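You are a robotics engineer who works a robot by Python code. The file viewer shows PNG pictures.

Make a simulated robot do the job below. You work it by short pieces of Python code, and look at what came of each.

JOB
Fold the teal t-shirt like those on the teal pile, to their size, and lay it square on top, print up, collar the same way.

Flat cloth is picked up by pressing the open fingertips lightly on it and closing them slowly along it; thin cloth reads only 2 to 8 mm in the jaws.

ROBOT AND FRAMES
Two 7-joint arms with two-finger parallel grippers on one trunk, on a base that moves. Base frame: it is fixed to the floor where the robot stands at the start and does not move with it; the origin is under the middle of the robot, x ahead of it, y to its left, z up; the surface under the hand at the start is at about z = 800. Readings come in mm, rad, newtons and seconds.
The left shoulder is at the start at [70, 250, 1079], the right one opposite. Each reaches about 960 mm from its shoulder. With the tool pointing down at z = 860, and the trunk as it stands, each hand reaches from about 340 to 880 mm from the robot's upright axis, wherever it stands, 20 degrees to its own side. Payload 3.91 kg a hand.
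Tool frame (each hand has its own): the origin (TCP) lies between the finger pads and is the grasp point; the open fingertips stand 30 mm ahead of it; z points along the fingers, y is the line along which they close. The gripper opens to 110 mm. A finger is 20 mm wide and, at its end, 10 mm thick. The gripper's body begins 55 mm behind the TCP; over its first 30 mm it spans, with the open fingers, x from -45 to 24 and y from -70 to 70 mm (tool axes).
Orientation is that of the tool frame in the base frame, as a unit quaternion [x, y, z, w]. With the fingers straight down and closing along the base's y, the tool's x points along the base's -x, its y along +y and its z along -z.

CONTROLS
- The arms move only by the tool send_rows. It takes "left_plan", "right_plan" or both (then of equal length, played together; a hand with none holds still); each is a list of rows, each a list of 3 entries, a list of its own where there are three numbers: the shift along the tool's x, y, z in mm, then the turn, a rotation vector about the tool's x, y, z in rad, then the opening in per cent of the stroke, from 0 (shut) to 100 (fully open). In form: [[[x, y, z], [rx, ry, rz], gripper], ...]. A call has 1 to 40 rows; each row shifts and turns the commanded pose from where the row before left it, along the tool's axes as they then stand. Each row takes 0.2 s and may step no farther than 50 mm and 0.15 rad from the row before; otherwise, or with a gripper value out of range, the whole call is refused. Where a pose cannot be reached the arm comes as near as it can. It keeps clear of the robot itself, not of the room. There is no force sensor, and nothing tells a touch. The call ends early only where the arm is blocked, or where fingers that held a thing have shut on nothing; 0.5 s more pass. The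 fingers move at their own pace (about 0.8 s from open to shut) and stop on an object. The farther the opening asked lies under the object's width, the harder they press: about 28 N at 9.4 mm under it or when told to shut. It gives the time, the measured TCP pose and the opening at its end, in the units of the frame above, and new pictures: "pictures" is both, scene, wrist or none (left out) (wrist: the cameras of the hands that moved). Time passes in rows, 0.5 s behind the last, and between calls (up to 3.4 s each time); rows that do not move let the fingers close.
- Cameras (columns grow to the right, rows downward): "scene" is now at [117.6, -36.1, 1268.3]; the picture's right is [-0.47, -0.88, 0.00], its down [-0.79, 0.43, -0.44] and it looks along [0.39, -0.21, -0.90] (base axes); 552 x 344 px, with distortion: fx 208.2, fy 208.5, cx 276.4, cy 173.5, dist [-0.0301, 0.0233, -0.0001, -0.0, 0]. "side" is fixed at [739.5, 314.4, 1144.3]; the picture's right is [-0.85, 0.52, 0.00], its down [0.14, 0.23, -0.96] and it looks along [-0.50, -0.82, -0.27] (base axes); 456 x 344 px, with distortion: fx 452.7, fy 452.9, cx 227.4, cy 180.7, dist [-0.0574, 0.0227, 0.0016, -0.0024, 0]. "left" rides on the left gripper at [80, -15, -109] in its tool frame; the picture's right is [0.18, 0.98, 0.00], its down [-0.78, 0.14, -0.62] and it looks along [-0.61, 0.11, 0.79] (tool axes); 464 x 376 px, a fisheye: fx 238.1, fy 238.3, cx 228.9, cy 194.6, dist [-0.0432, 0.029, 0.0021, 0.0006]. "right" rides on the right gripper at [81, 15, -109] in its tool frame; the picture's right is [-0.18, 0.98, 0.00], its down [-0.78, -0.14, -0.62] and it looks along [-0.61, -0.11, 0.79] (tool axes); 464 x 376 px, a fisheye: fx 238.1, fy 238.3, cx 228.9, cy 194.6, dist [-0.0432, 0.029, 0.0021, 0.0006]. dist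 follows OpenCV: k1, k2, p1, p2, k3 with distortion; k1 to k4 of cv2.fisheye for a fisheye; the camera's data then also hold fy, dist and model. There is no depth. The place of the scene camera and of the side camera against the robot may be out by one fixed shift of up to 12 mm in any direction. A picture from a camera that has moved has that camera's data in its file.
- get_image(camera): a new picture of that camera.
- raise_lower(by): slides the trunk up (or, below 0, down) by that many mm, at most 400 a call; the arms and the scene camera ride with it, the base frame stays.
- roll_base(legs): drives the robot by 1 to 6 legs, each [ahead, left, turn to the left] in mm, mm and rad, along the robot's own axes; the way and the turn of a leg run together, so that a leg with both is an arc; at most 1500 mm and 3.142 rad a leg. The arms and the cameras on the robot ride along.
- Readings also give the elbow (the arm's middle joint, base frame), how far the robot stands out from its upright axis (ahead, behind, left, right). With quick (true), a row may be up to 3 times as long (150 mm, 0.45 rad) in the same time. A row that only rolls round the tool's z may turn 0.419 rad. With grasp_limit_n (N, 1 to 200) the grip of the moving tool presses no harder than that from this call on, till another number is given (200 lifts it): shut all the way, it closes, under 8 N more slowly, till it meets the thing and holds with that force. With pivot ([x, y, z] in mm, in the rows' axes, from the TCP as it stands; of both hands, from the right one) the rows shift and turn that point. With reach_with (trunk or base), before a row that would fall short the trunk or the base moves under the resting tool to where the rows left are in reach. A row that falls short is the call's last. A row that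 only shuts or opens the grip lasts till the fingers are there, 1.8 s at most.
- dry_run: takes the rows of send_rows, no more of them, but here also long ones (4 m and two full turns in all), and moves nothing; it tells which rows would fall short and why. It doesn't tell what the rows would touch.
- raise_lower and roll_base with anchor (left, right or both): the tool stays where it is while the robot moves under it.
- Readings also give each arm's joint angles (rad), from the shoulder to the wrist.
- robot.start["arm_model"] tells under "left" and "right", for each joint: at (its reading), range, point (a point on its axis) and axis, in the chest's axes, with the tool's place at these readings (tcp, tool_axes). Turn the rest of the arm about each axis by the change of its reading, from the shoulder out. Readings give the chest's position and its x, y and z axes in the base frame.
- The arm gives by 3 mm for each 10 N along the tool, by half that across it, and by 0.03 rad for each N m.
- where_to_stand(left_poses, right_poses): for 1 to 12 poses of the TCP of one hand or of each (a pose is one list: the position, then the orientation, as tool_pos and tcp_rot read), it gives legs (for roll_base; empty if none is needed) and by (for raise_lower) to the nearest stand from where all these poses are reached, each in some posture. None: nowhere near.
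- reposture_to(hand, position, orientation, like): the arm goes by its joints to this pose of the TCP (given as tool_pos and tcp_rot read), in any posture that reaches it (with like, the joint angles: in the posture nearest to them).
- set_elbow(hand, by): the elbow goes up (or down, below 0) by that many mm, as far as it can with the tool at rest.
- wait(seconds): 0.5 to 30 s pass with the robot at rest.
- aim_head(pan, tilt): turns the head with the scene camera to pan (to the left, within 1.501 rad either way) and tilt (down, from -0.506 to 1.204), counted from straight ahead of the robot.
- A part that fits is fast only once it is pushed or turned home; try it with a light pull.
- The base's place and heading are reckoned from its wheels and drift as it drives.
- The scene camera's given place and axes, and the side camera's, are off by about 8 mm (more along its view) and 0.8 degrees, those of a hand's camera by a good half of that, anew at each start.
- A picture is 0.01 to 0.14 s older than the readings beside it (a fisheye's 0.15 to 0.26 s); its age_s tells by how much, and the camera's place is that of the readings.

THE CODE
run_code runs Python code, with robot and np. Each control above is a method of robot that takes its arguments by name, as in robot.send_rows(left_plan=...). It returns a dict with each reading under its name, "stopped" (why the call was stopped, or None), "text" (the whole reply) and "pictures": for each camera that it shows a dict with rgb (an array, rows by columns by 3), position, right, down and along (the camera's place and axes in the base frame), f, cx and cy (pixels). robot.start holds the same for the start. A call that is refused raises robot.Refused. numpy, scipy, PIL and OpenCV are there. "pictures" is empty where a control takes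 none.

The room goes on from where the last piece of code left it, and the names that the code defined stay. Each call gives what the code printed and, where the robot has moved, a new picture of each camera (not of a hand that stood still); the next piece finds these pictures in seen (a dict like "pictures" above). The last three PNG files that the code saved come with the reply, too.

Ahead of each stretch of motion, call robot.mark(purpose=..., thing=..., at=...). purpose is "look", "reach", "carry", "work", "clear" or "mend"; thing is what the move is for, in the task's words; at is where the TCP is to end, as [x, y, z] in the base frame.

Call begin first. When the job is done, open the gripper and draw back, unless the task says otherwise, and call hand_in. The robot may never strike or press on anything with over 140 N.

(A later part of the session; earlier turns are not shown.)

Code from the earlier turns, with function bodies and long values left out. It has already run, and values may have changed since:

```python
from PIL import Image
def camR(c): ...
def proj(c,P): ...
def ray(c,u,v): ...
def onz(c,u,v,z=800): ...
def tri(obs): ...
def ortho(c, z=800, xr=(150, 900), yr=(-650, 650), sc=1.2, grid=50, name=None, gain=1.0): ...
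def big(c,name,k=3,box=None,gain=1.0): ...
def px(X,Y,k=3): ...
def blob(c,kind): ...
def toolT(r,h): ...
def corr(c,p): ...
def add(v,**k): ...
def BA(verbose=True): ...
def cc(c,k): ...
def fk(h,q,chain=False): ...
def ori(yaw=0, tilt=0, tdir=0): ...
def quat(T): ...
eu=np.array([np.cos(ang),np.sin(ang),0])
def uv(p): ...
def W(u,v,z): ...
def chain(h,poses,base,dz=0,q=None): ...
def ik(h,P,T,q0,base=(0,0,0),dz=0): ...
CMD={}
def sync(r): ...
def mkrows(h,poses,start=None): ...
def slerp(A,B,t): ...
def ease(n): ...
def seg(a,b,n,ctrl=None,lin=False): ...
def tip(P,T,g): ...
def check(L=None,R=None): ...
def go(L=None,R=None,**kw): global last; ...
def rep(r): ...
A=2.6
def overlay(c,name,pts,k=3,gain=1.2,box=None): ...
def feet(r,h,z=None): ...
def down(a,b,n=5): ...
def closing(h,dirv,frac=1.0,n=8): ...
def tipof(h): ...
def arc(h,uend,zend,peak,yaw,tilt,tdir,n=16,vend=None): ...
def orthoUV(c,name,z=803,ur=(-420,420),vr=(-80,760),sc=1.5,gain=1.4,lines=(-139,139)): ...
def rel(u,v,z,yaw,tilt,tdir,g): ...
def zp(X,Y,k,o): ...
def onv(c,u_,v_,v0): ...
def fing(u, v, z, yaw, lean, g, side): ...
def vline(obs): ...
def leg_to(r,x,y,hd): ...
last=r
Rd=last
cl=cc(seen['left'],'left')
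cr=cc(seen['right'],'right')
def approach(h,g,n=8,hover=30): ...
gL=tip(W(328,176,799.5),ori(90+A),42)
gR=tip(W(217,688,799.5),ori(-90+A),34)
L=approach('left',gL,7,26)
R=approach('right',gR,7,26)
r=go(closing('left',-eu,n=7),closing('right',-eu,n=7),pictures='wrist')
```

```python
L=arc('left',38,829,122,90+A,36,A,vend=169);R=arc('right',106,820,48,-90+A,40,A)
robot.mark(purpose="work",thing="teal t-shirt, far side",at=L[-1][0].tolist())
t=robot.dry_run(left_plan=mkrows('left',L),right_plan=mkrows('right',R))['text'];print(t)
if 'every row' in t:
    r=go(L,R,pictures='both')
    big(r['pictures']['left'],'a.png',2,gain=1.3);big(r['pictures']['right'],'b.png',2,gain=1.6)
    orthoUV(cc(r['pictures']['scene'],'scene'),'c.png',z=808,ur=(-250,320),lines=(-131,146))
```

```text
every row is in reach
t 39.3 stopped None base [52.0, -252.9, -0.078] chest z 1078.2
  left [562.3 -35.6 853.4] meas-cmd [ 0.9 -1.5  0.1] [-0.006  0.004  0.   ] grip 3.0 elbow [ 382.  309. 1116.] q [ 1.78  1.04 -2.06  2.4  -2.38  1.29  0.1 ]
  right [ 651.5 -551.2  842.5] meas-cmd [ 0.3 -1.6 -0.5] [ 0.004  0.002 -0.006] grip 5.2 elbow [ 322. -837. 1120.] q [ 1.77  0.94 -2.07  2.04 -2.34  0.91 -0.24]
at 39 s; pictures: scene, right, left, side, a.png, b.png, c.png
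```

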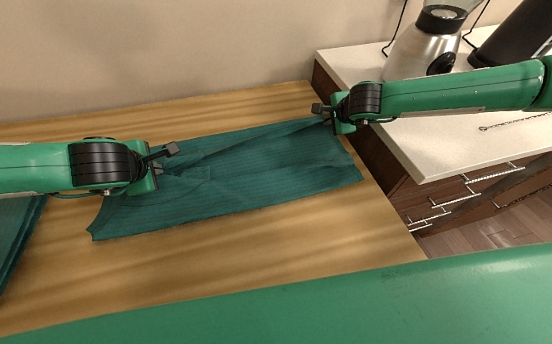

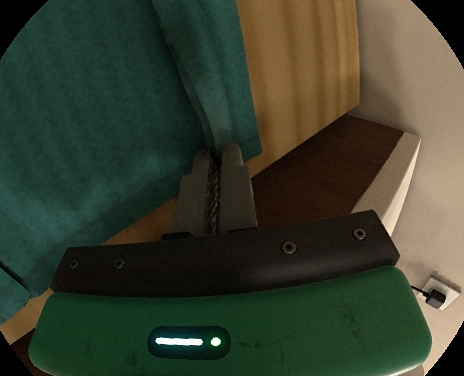

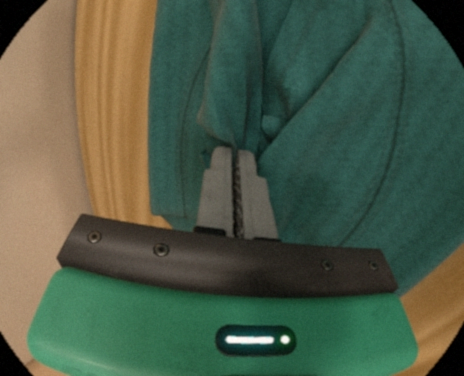

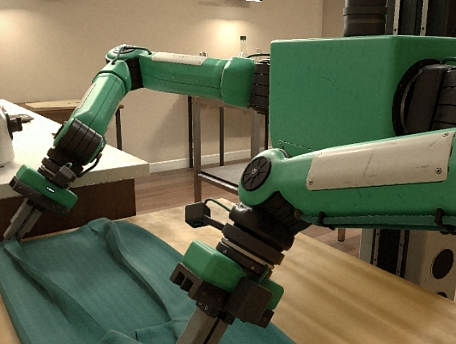

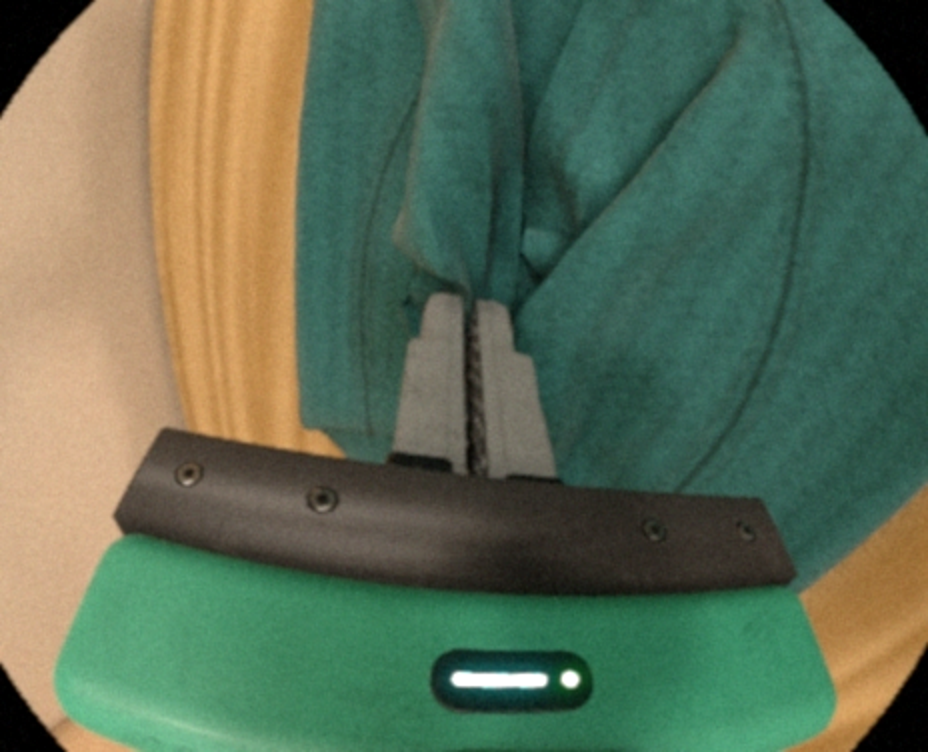

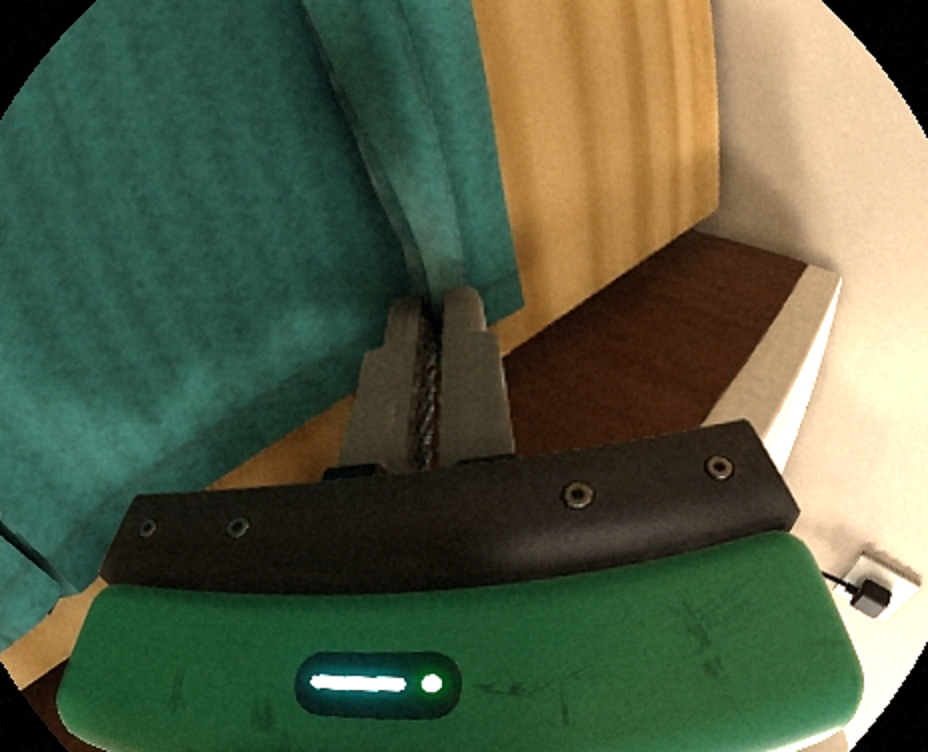

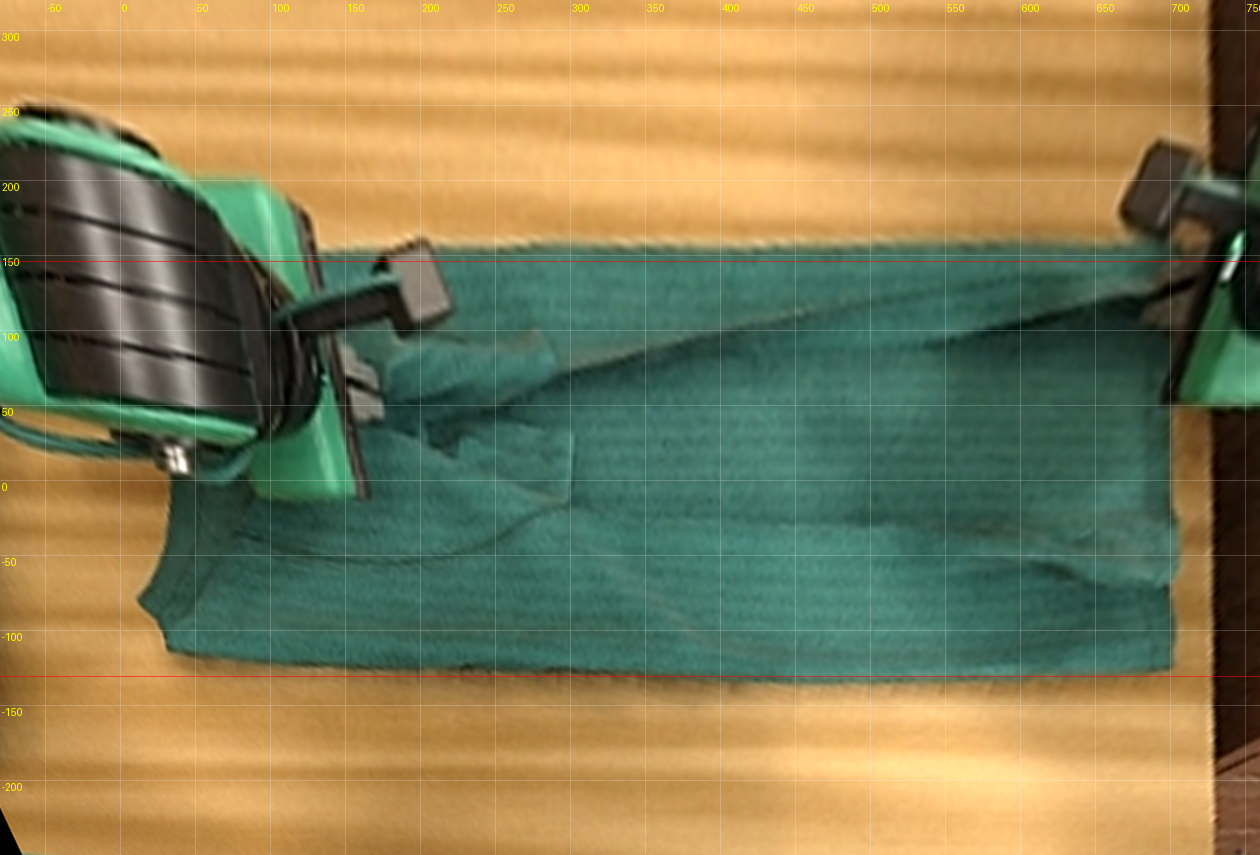

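```python
robot.mark(purpose="clear",thing="teal t-shirt, far side",at=W(30,169,865).tolist())
# reference: the inner (-u) fingertip
pl_=[(34,169,826,33,0),(32,169,827,28,14),(29,169,829,21,28),(25,169,832,14,42),(21,169,835,8,52),(21,169,835,8,52)]
pr_=[(102,688,817,36,0),(100,688,818,29,14),(97,688,820,22,26),(92,688,823,15,38),(86,688,826,8,46),(86,688,826,8,46)]
L=[fing(u,v,z,90+A,t,g,-1) for u,v,z,t,g in pl_];R=[fing(u,v,z,-90+A,t,g,-1) for u,v,z,t,g in pr_]
r=go(L,R,pictures='both')
big(r['pictures']['left'],'a.png',2,gain=1.5);big(r['pictures']['right'],'b.png',2,gain=1.8)
orthoUV(cc(r['pictures']['scene'],'scene'),'c.png',z=808,ur=(-250,320),lines=(-131,146))
```

```text
t 40.9 stopped None base [52.0, -252.9, -0.078] chest z 1080.4
  left [590.8 -34.3 869.4] meas-cmd [-0.3 -1.5  0. ] [-0.003  0.001 -0.   ] grip 57.2 elbow [ 401.  289. 1145.] q [ 1.87  0.96 -1.99  2.09 -1.65  1.28 -0.32]
  right [ 675.7 -549.6  859.6] meas-cmd [-0.6 -1.2 -0.3] [-0.002 -0.001 -0.002] grip 50.8 elbow [ 378. -783. 1160.] q [ 1.86  0.73 -2.06  1.66 -1.48  1.16 -0.8 ]
at 41 s; pictures: scene, right, left, side, a.png, b.png, c.png
```

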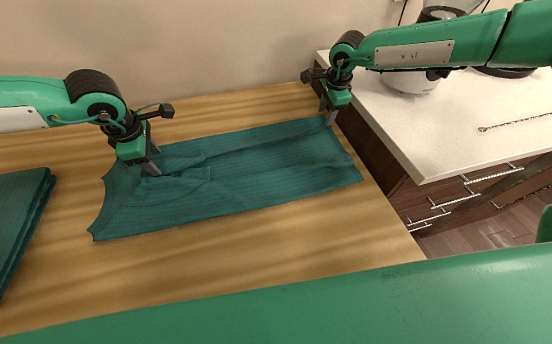

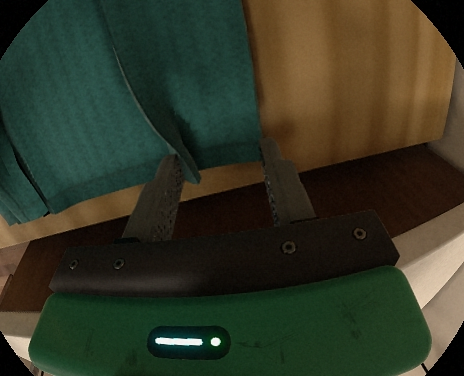

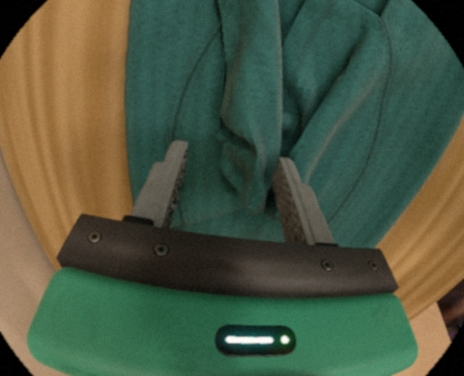

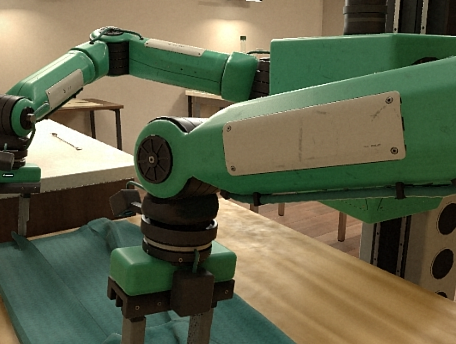

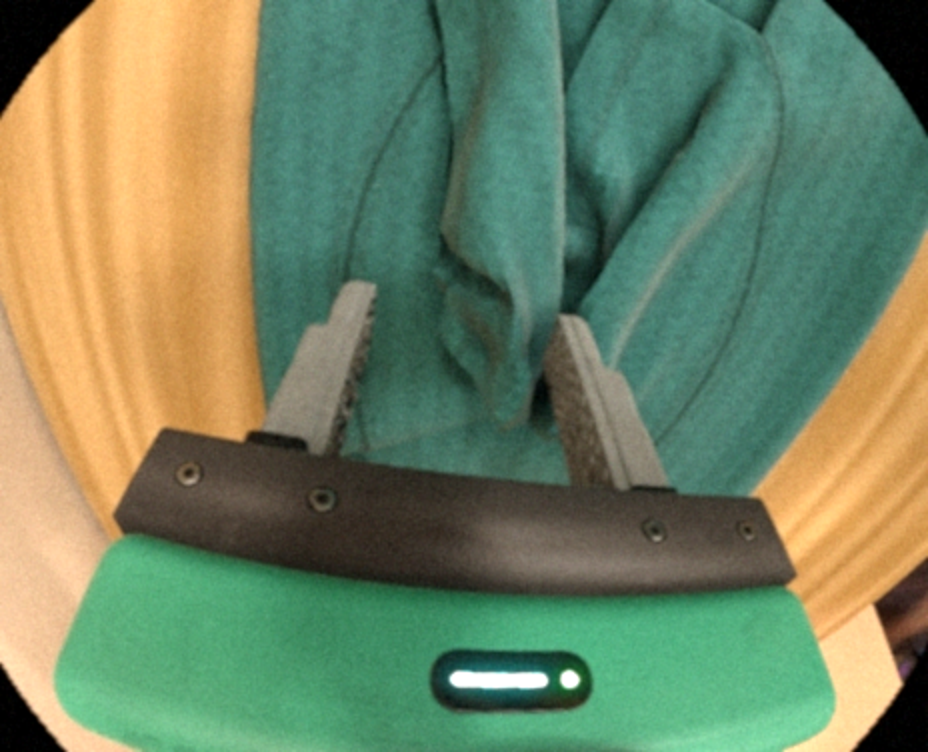

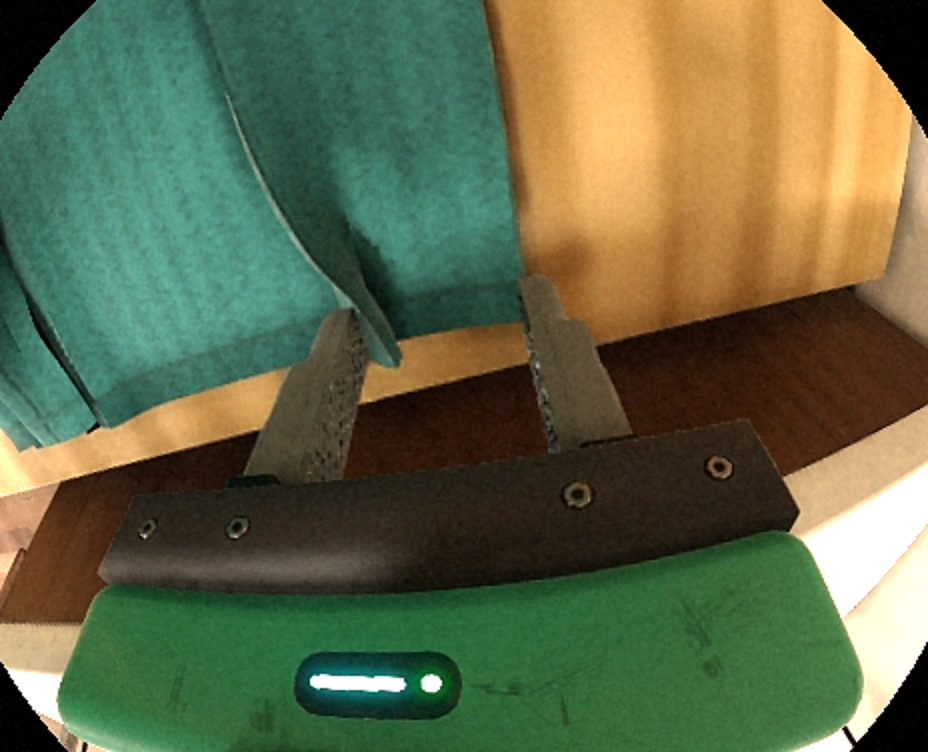

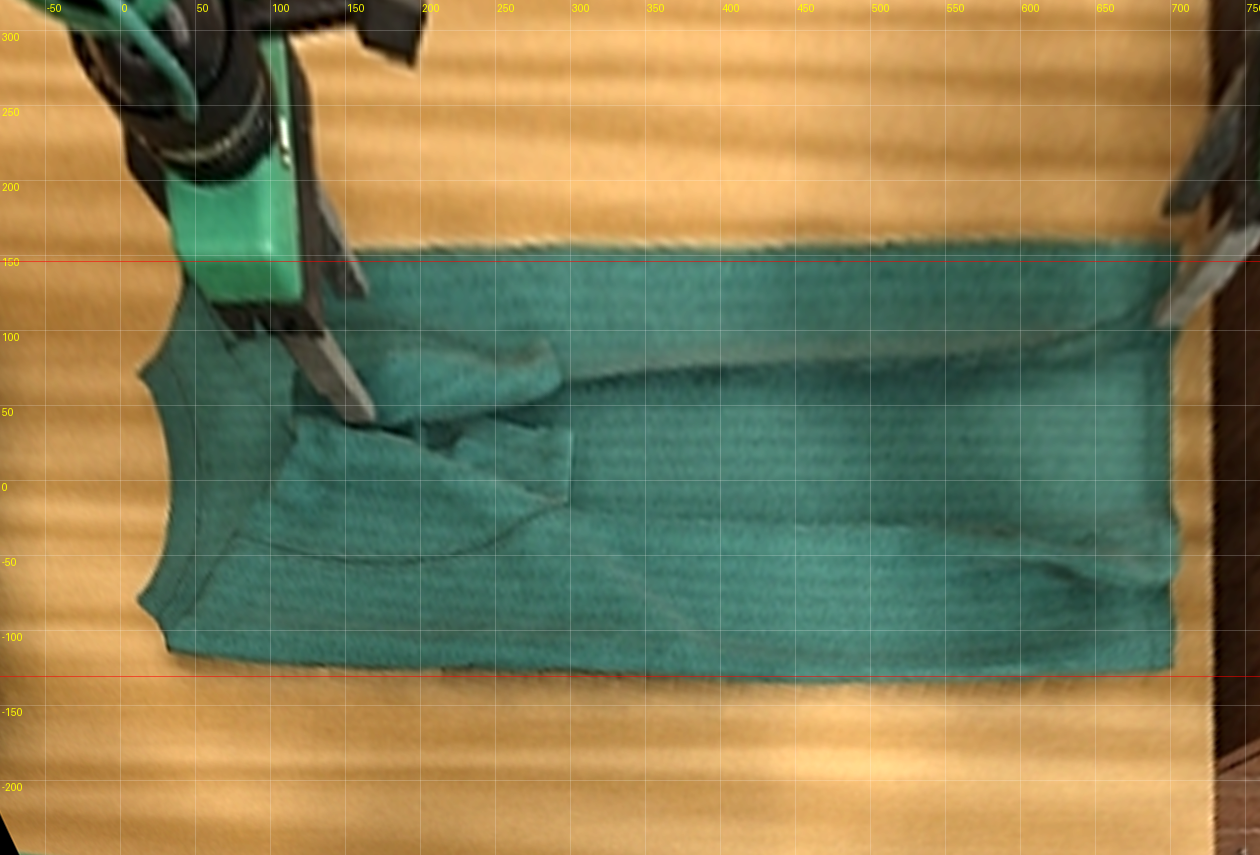

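```python
Re=last
cl=cc(seen['left'],'left');cr=cc(seen['right'],'right');cd=cc(seen['side'],'side');cs=cc(seen['scene'],'scene')
big(seen['scene'],'a.png',10,box=(100,130,230,215),gain=1.8)
big(seen['left'],'b.png',4,box=(120,0,400,260),gain=1.7)
big(seen['side'],'c.png',5,box=(0,200,290,344),gain=2)
```

```text
at 41 s; pictures: a.png, b.png, c.png
```

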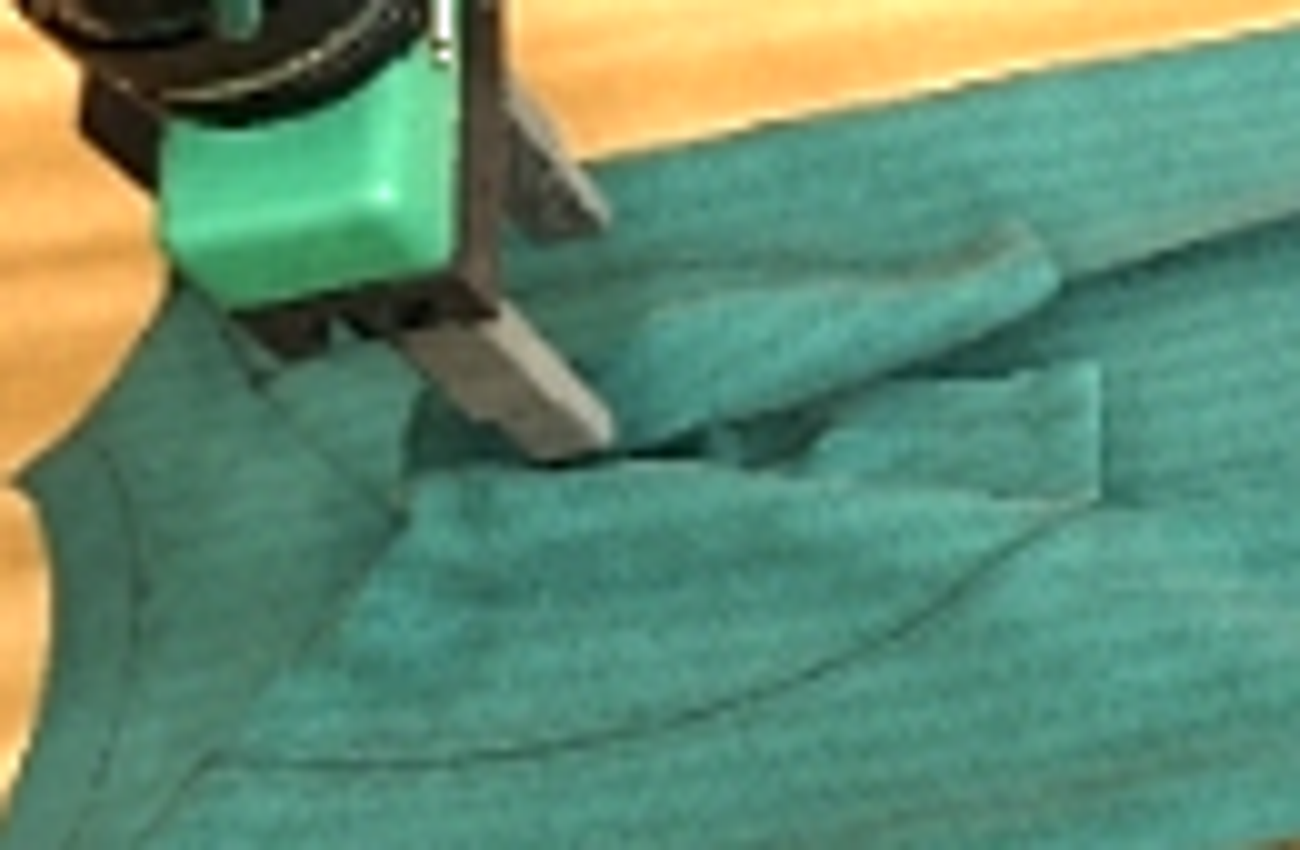

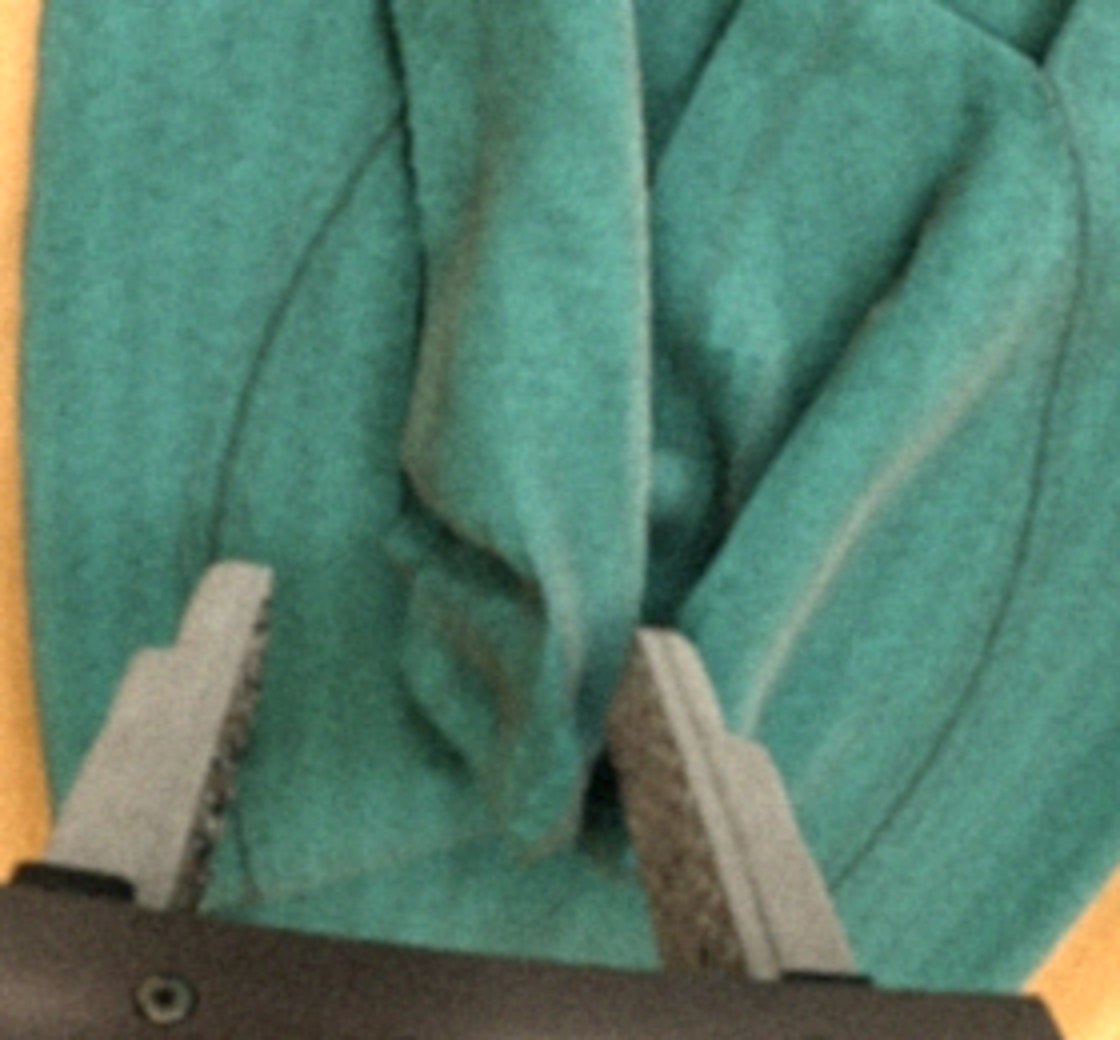

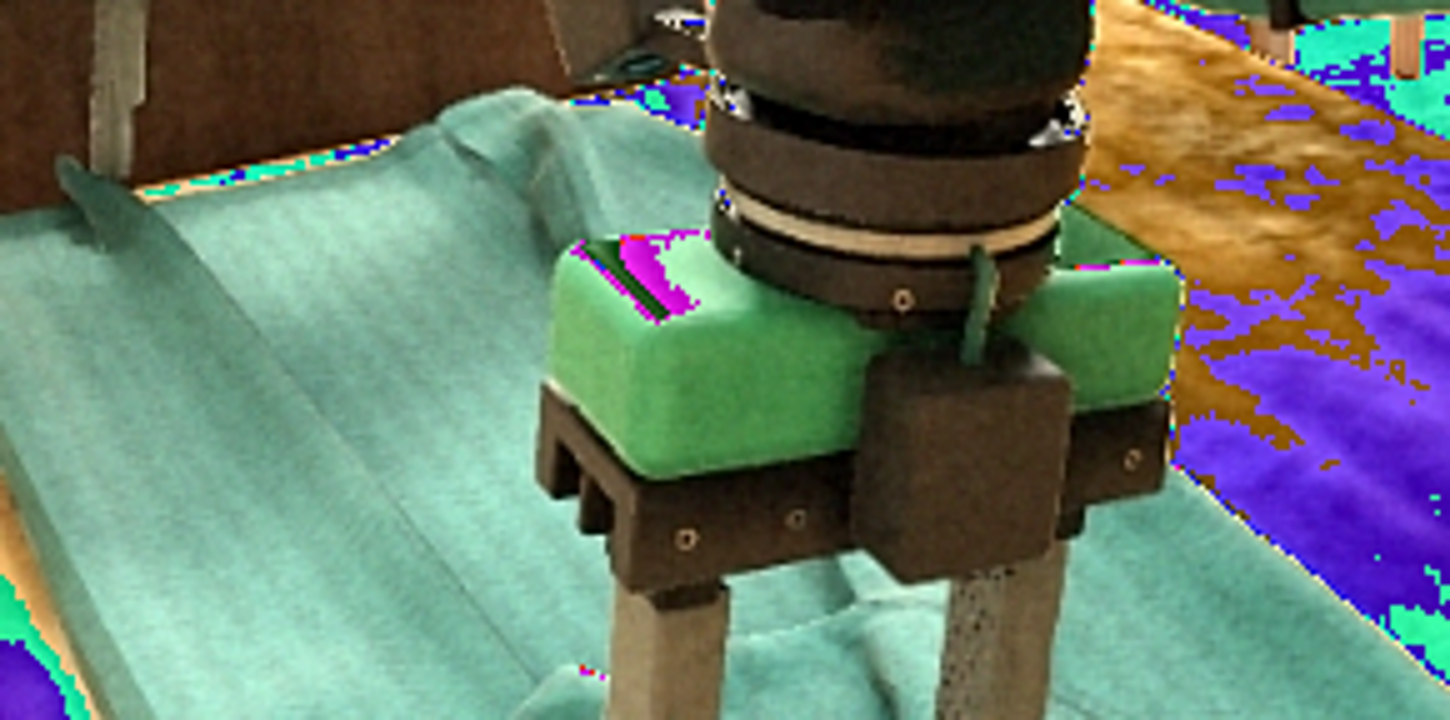

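```python
def big(c,name,k=3,box=None,gain=1.0):
    im=np.clip(c['rgb'].astype(float)*gain,0,255).astype(np.uint8)
    if box: im=im[box[1]:box[3],box[0]:box[2]]
    Image.fromarray(im).resize((im.shape[1]*k,im.shape[0]*k),Image.BICUBIC).save(name)
robot.mark(purpose="work",thing="teal t-shirt, far sleeve end",at=W(30,195,865).tolist())
# reference: the outer (+u) fingertip; (u,v,z,lean,opening %)
pl_=[(100,174,858,1,50),(118,181,858,-6,42),(124,188,847,-13,27),(119,193,828,-20,15),(116,195,813,-25,14),(115,195,807,-26,14),
     (115,195,806,-22,24),(115,195,806,-19,35),(115,195,806,-17.5,46),(115,195,806,-16.5,57),(115,195,806,-15.5,68),(115,195,806,-14.5,79),(115,195,806,-13.7,90),(115,195,806,-13.2,100),
     (114,195,812,-11,100),(104,194,832,-3,100),(84,192,850,4,100),(66,192,872,6,100)]
L=[fing(u,v,z,90+A,t,g,+1) for u,v,z,t,g in pl_]
a1=tip(W(88,684,866),ori(-68+A,3,A),46)
R=seg(CMD['right'],a1,5,ctrl=W(85,688,872))+seg(a1,tip(W(130,672,850),ori(A),44),13,ctrl=W(100,672,905))
check(L,R)
r=go(L,R,pictures='both')
big(r['pictures']['left'],'a.png',2,gain=1.5);big(r['pictures']['right'],'b.png',2,gain=1.8)
orthoUV(cc(r['pictures']['scene'],'scene'),'c.png',z=808,ur=(-250,320),lines=(-131,146))
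```

```text
left 18 max step 27.4 0.14
right 18 max step 11.3 0.117
every row is in reach
t 45.0 stopped None base [52.1, -252.9, -0.078] chest z 1079.3
  left [545.9 -59.  895.3] meas-cmd [ 0.6 -1.1 -0.3] [ 0.001  0.    -0.003] grip 110.0 elbow [ 403.  283. 1162.] q [ 1.93  0.94 -1.98  2.2  -1.57  1.34 -0.21]
  right [ 693.9 -533.2  879.7] meas-cmd [ 0.1 -1.6 -0.3] [-0.     0.002 -0.001] grip 47.8 elbow [ 405. -757. 1147.] q [ 1.8   0.65 -1.94  1.5  -1.37  1.35 -2.46]
at 45 s; pictures: scene, right, left, side, a.png, b.png, c.png
```

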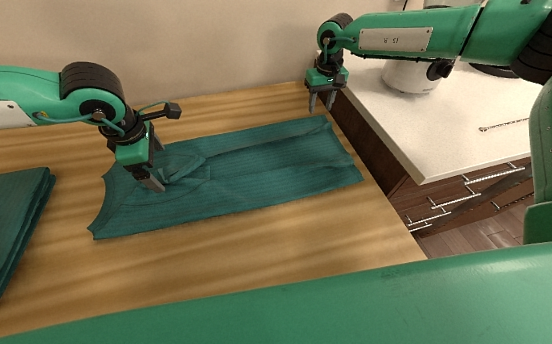

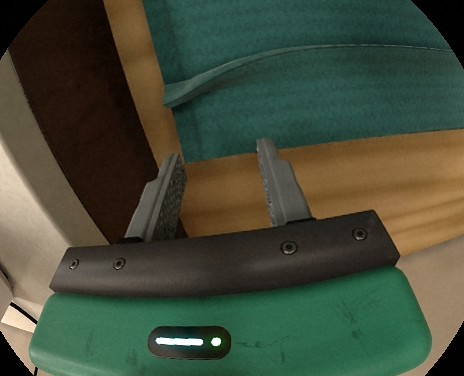

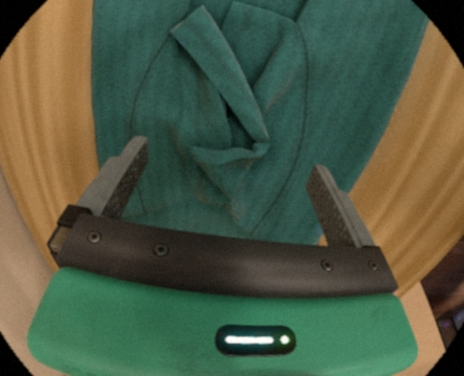

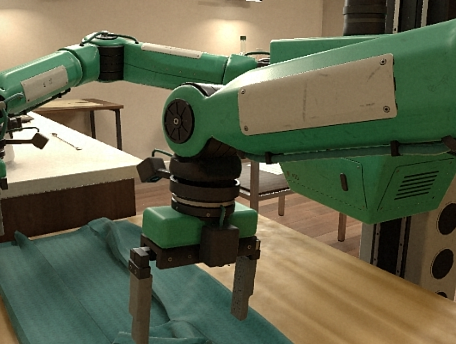

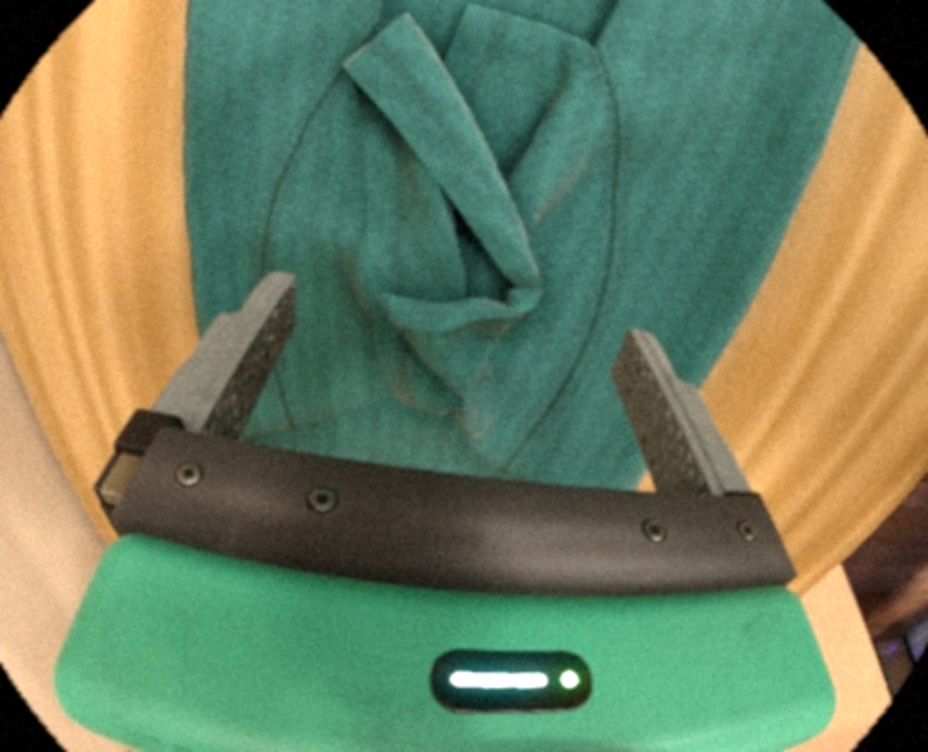

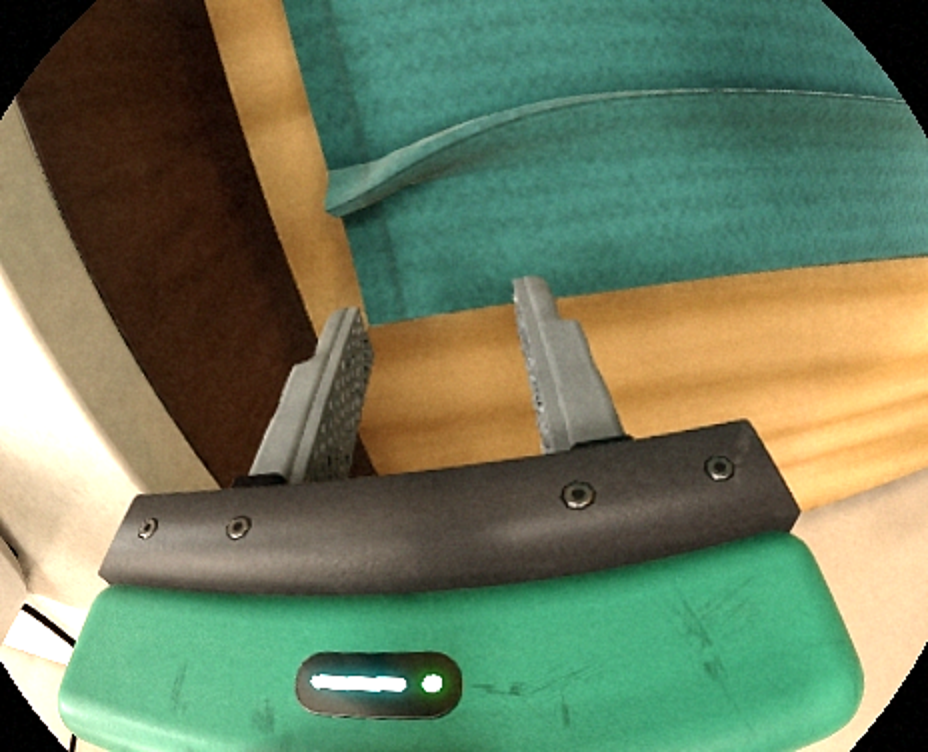

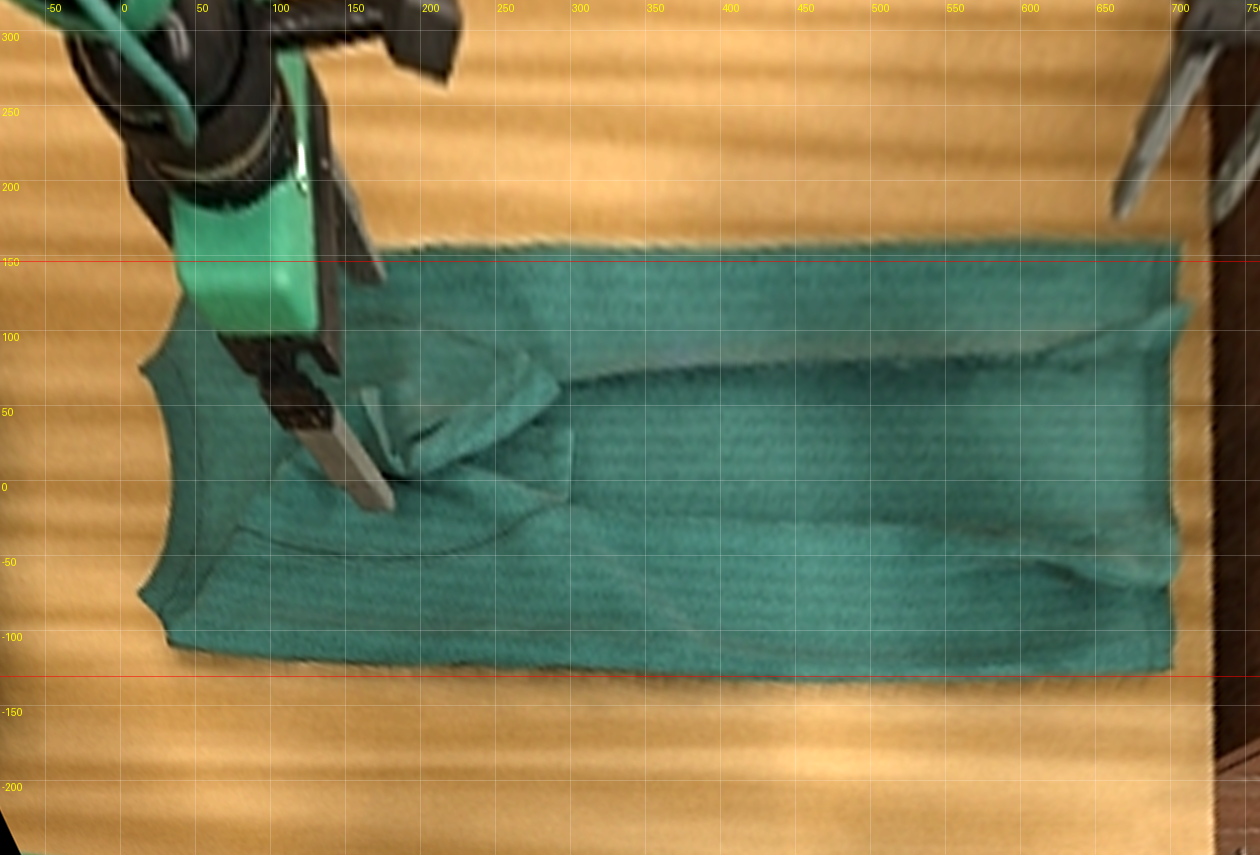

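```python
Rf=last
cl=cc(seen['left'],'left');cr=cc(seen['right'],'right');cd=cc(seen['side'],'side');cs=cc(seen['scene'],'scene')
def so(u,v,z=808): return tuple(proj(cs,W(u,v,z))[0])
for n,a,b in [('V',so(8,188),px(535,292,2)),('tip',so(62,164),px(385,296,2)),('lower corner',so(86,271),px(344,66,2)),('loop end',so(62,293),px(406,14,2))]:
    Xp,e=tri([(cs,*a),(cl,*b)]);print(n,uv(Xp),round(Xp[2],1),e)
Xp,e=tri([(cs,*so(116,713)),(cr,*px(335,215,2))]);print('hem lip',uv(Xp),Xp[2],e)
orthoUV(cr,'a.png',z=808,ur=(-20,220),vr=(500,780),sc=3.5,lines=(),gain=1.6)
orthoUV(cl,'b.png',z=808,ur=(-180,220),vr=(0,400),sc=2.5,lines=(-131,146),gain=1.6)
big(seen['side'],'c.png',5,box=(0,200,290,344),gain=1.7)
```

```text
V [-17.  199.4] 839.9 [array([-0.9, -0. ]), array([ 0.6, -2.5])]
tip [ 39.8 176.7] 831.3 [array([0.6, 0.1]), array([-0.5,  1.7])]
lower corner [ 71.  271.1] 821.6 [array([-1.1,  0.7]), array([-1.3, -4.2])]
loop end [ 51.4 292.9] 817.9 [array([-0.7,  0.5]), array([-1. , -2.8])]
hem lip [ 96.2 702.2] 826.3639615934858 [array([0.7, 0. ]), array([3.2, 0.5])]
at 45 s; pictures: a.png, b.png, c.png
```

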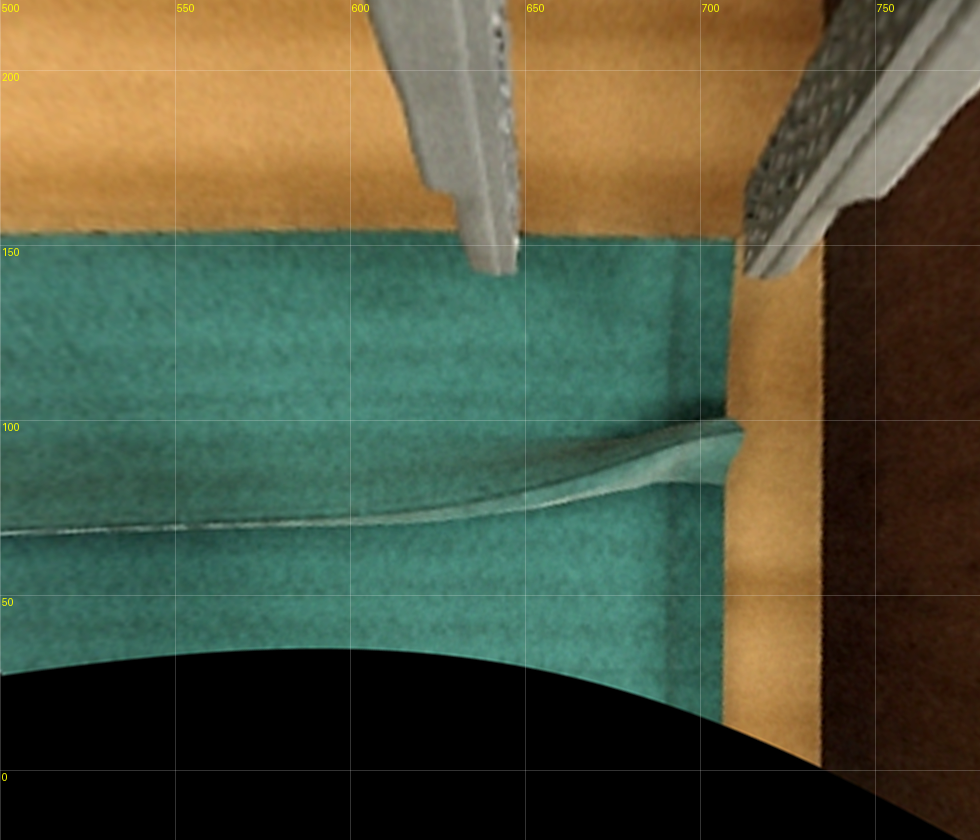

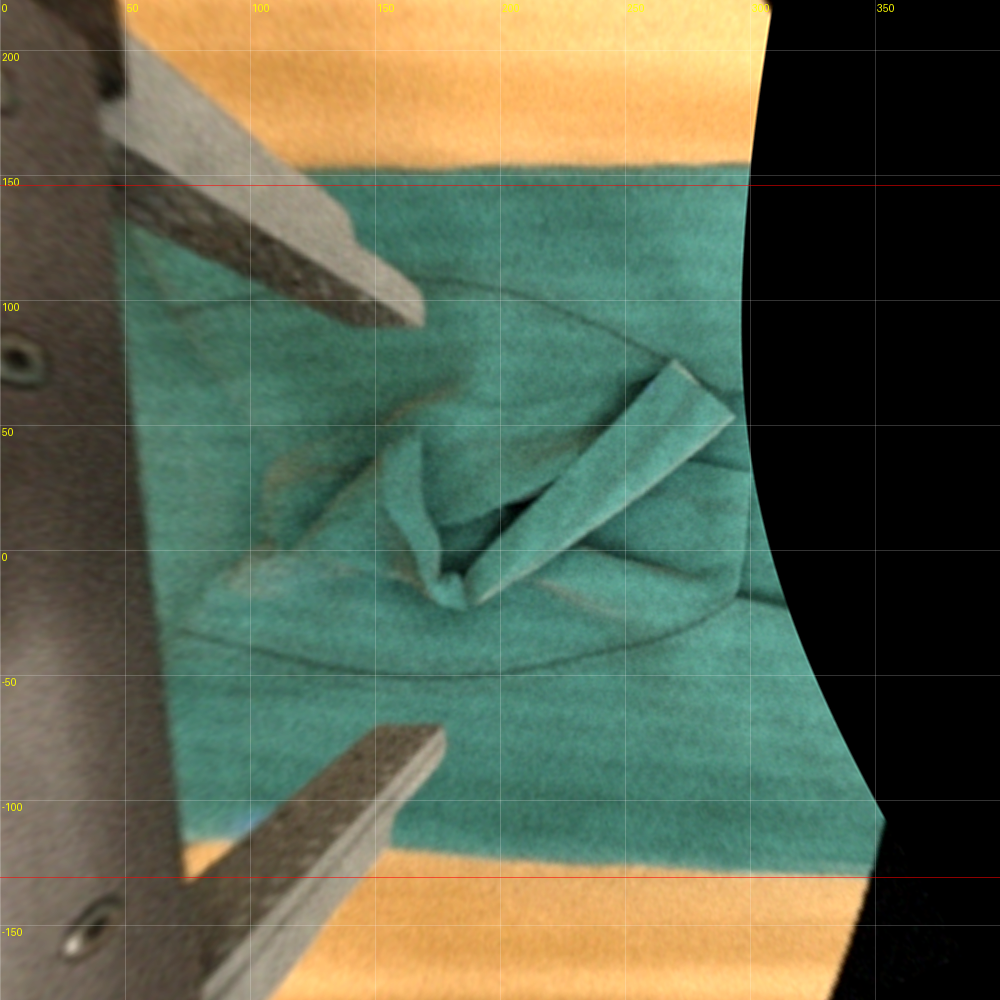

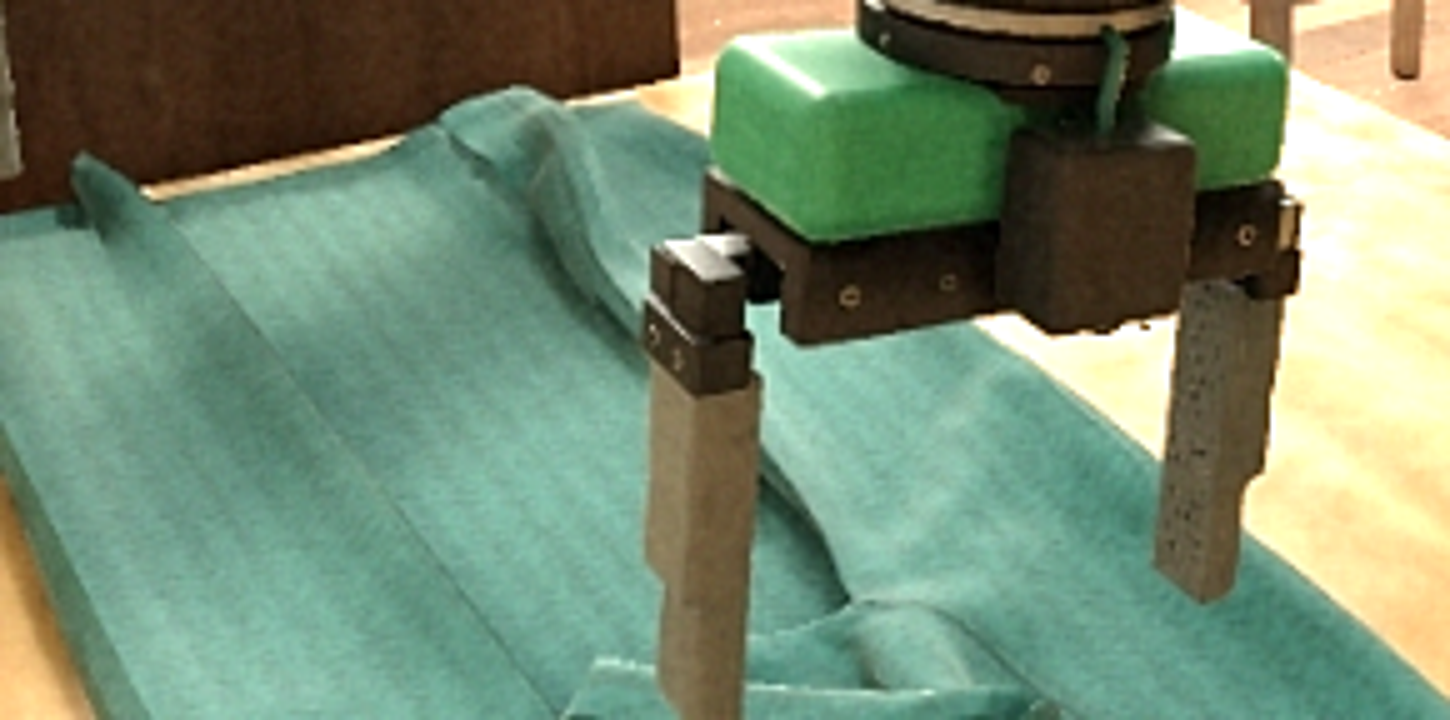

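```python
robot.mark(purpose="reach",thing="teal t-shirt, hem corners",at=W(-104,681,831).tolist())
Th=ori(A,2.5,90+A)   # fingers point a little toward the collar, so the outer finger is lower
L=seg(CMD['left'],tip(W(-104,679,848),Th,41),16,ctrl=W(-90,480,930))
R=seg(CMD['right'],tip(W(131,681,842),Th,41),16)
check(L,R)
r=go(L,R,pictures='both')
for h,n in (('left','a.png'),('right','b.png')):
    overlay(cc(r['pictures'][h],h),n,feet(r,h,808),k=3,box=(60,0,400,260),gain=1.6)
orthoUV(cc(r['pictures']['left'],'left'),'c.png',z=808,ur=(-200,40),vr=(500,780),sc=3.5,lines=(),gain=1.6)
```

```text
left 16 max step 41.0 0.126
right 16 max step 1.0 0.003
every row is in reach
t 49.8 stopped None base [52.1, -252.9, -0.078] chest z 1079.5
  left [ 461.1 -551.9  877.5] meas-cmd [ 0.7 -1.4 -0.5] [-0.004 -0.003 -0.003] grip 44.0 elbow [ 492. -193. 1127.] q [ 1.71 -0.35 -1.73  1.32 -1.39  1.44 -1.38]
  right [ 695.1 -542.9  871. ] meas-cmd [-0.1 -1.  -1. ] [ 0.004 -0.005 -0.003] grip 44.8 elbow [ 399. -766. 1139.] q [ 1.78  0.67 -1.92  1.5  -1.36  1.33 -2.5 ]
at 50 s; pictures: scene, right, left, side, a.png, b.png, c.png
```

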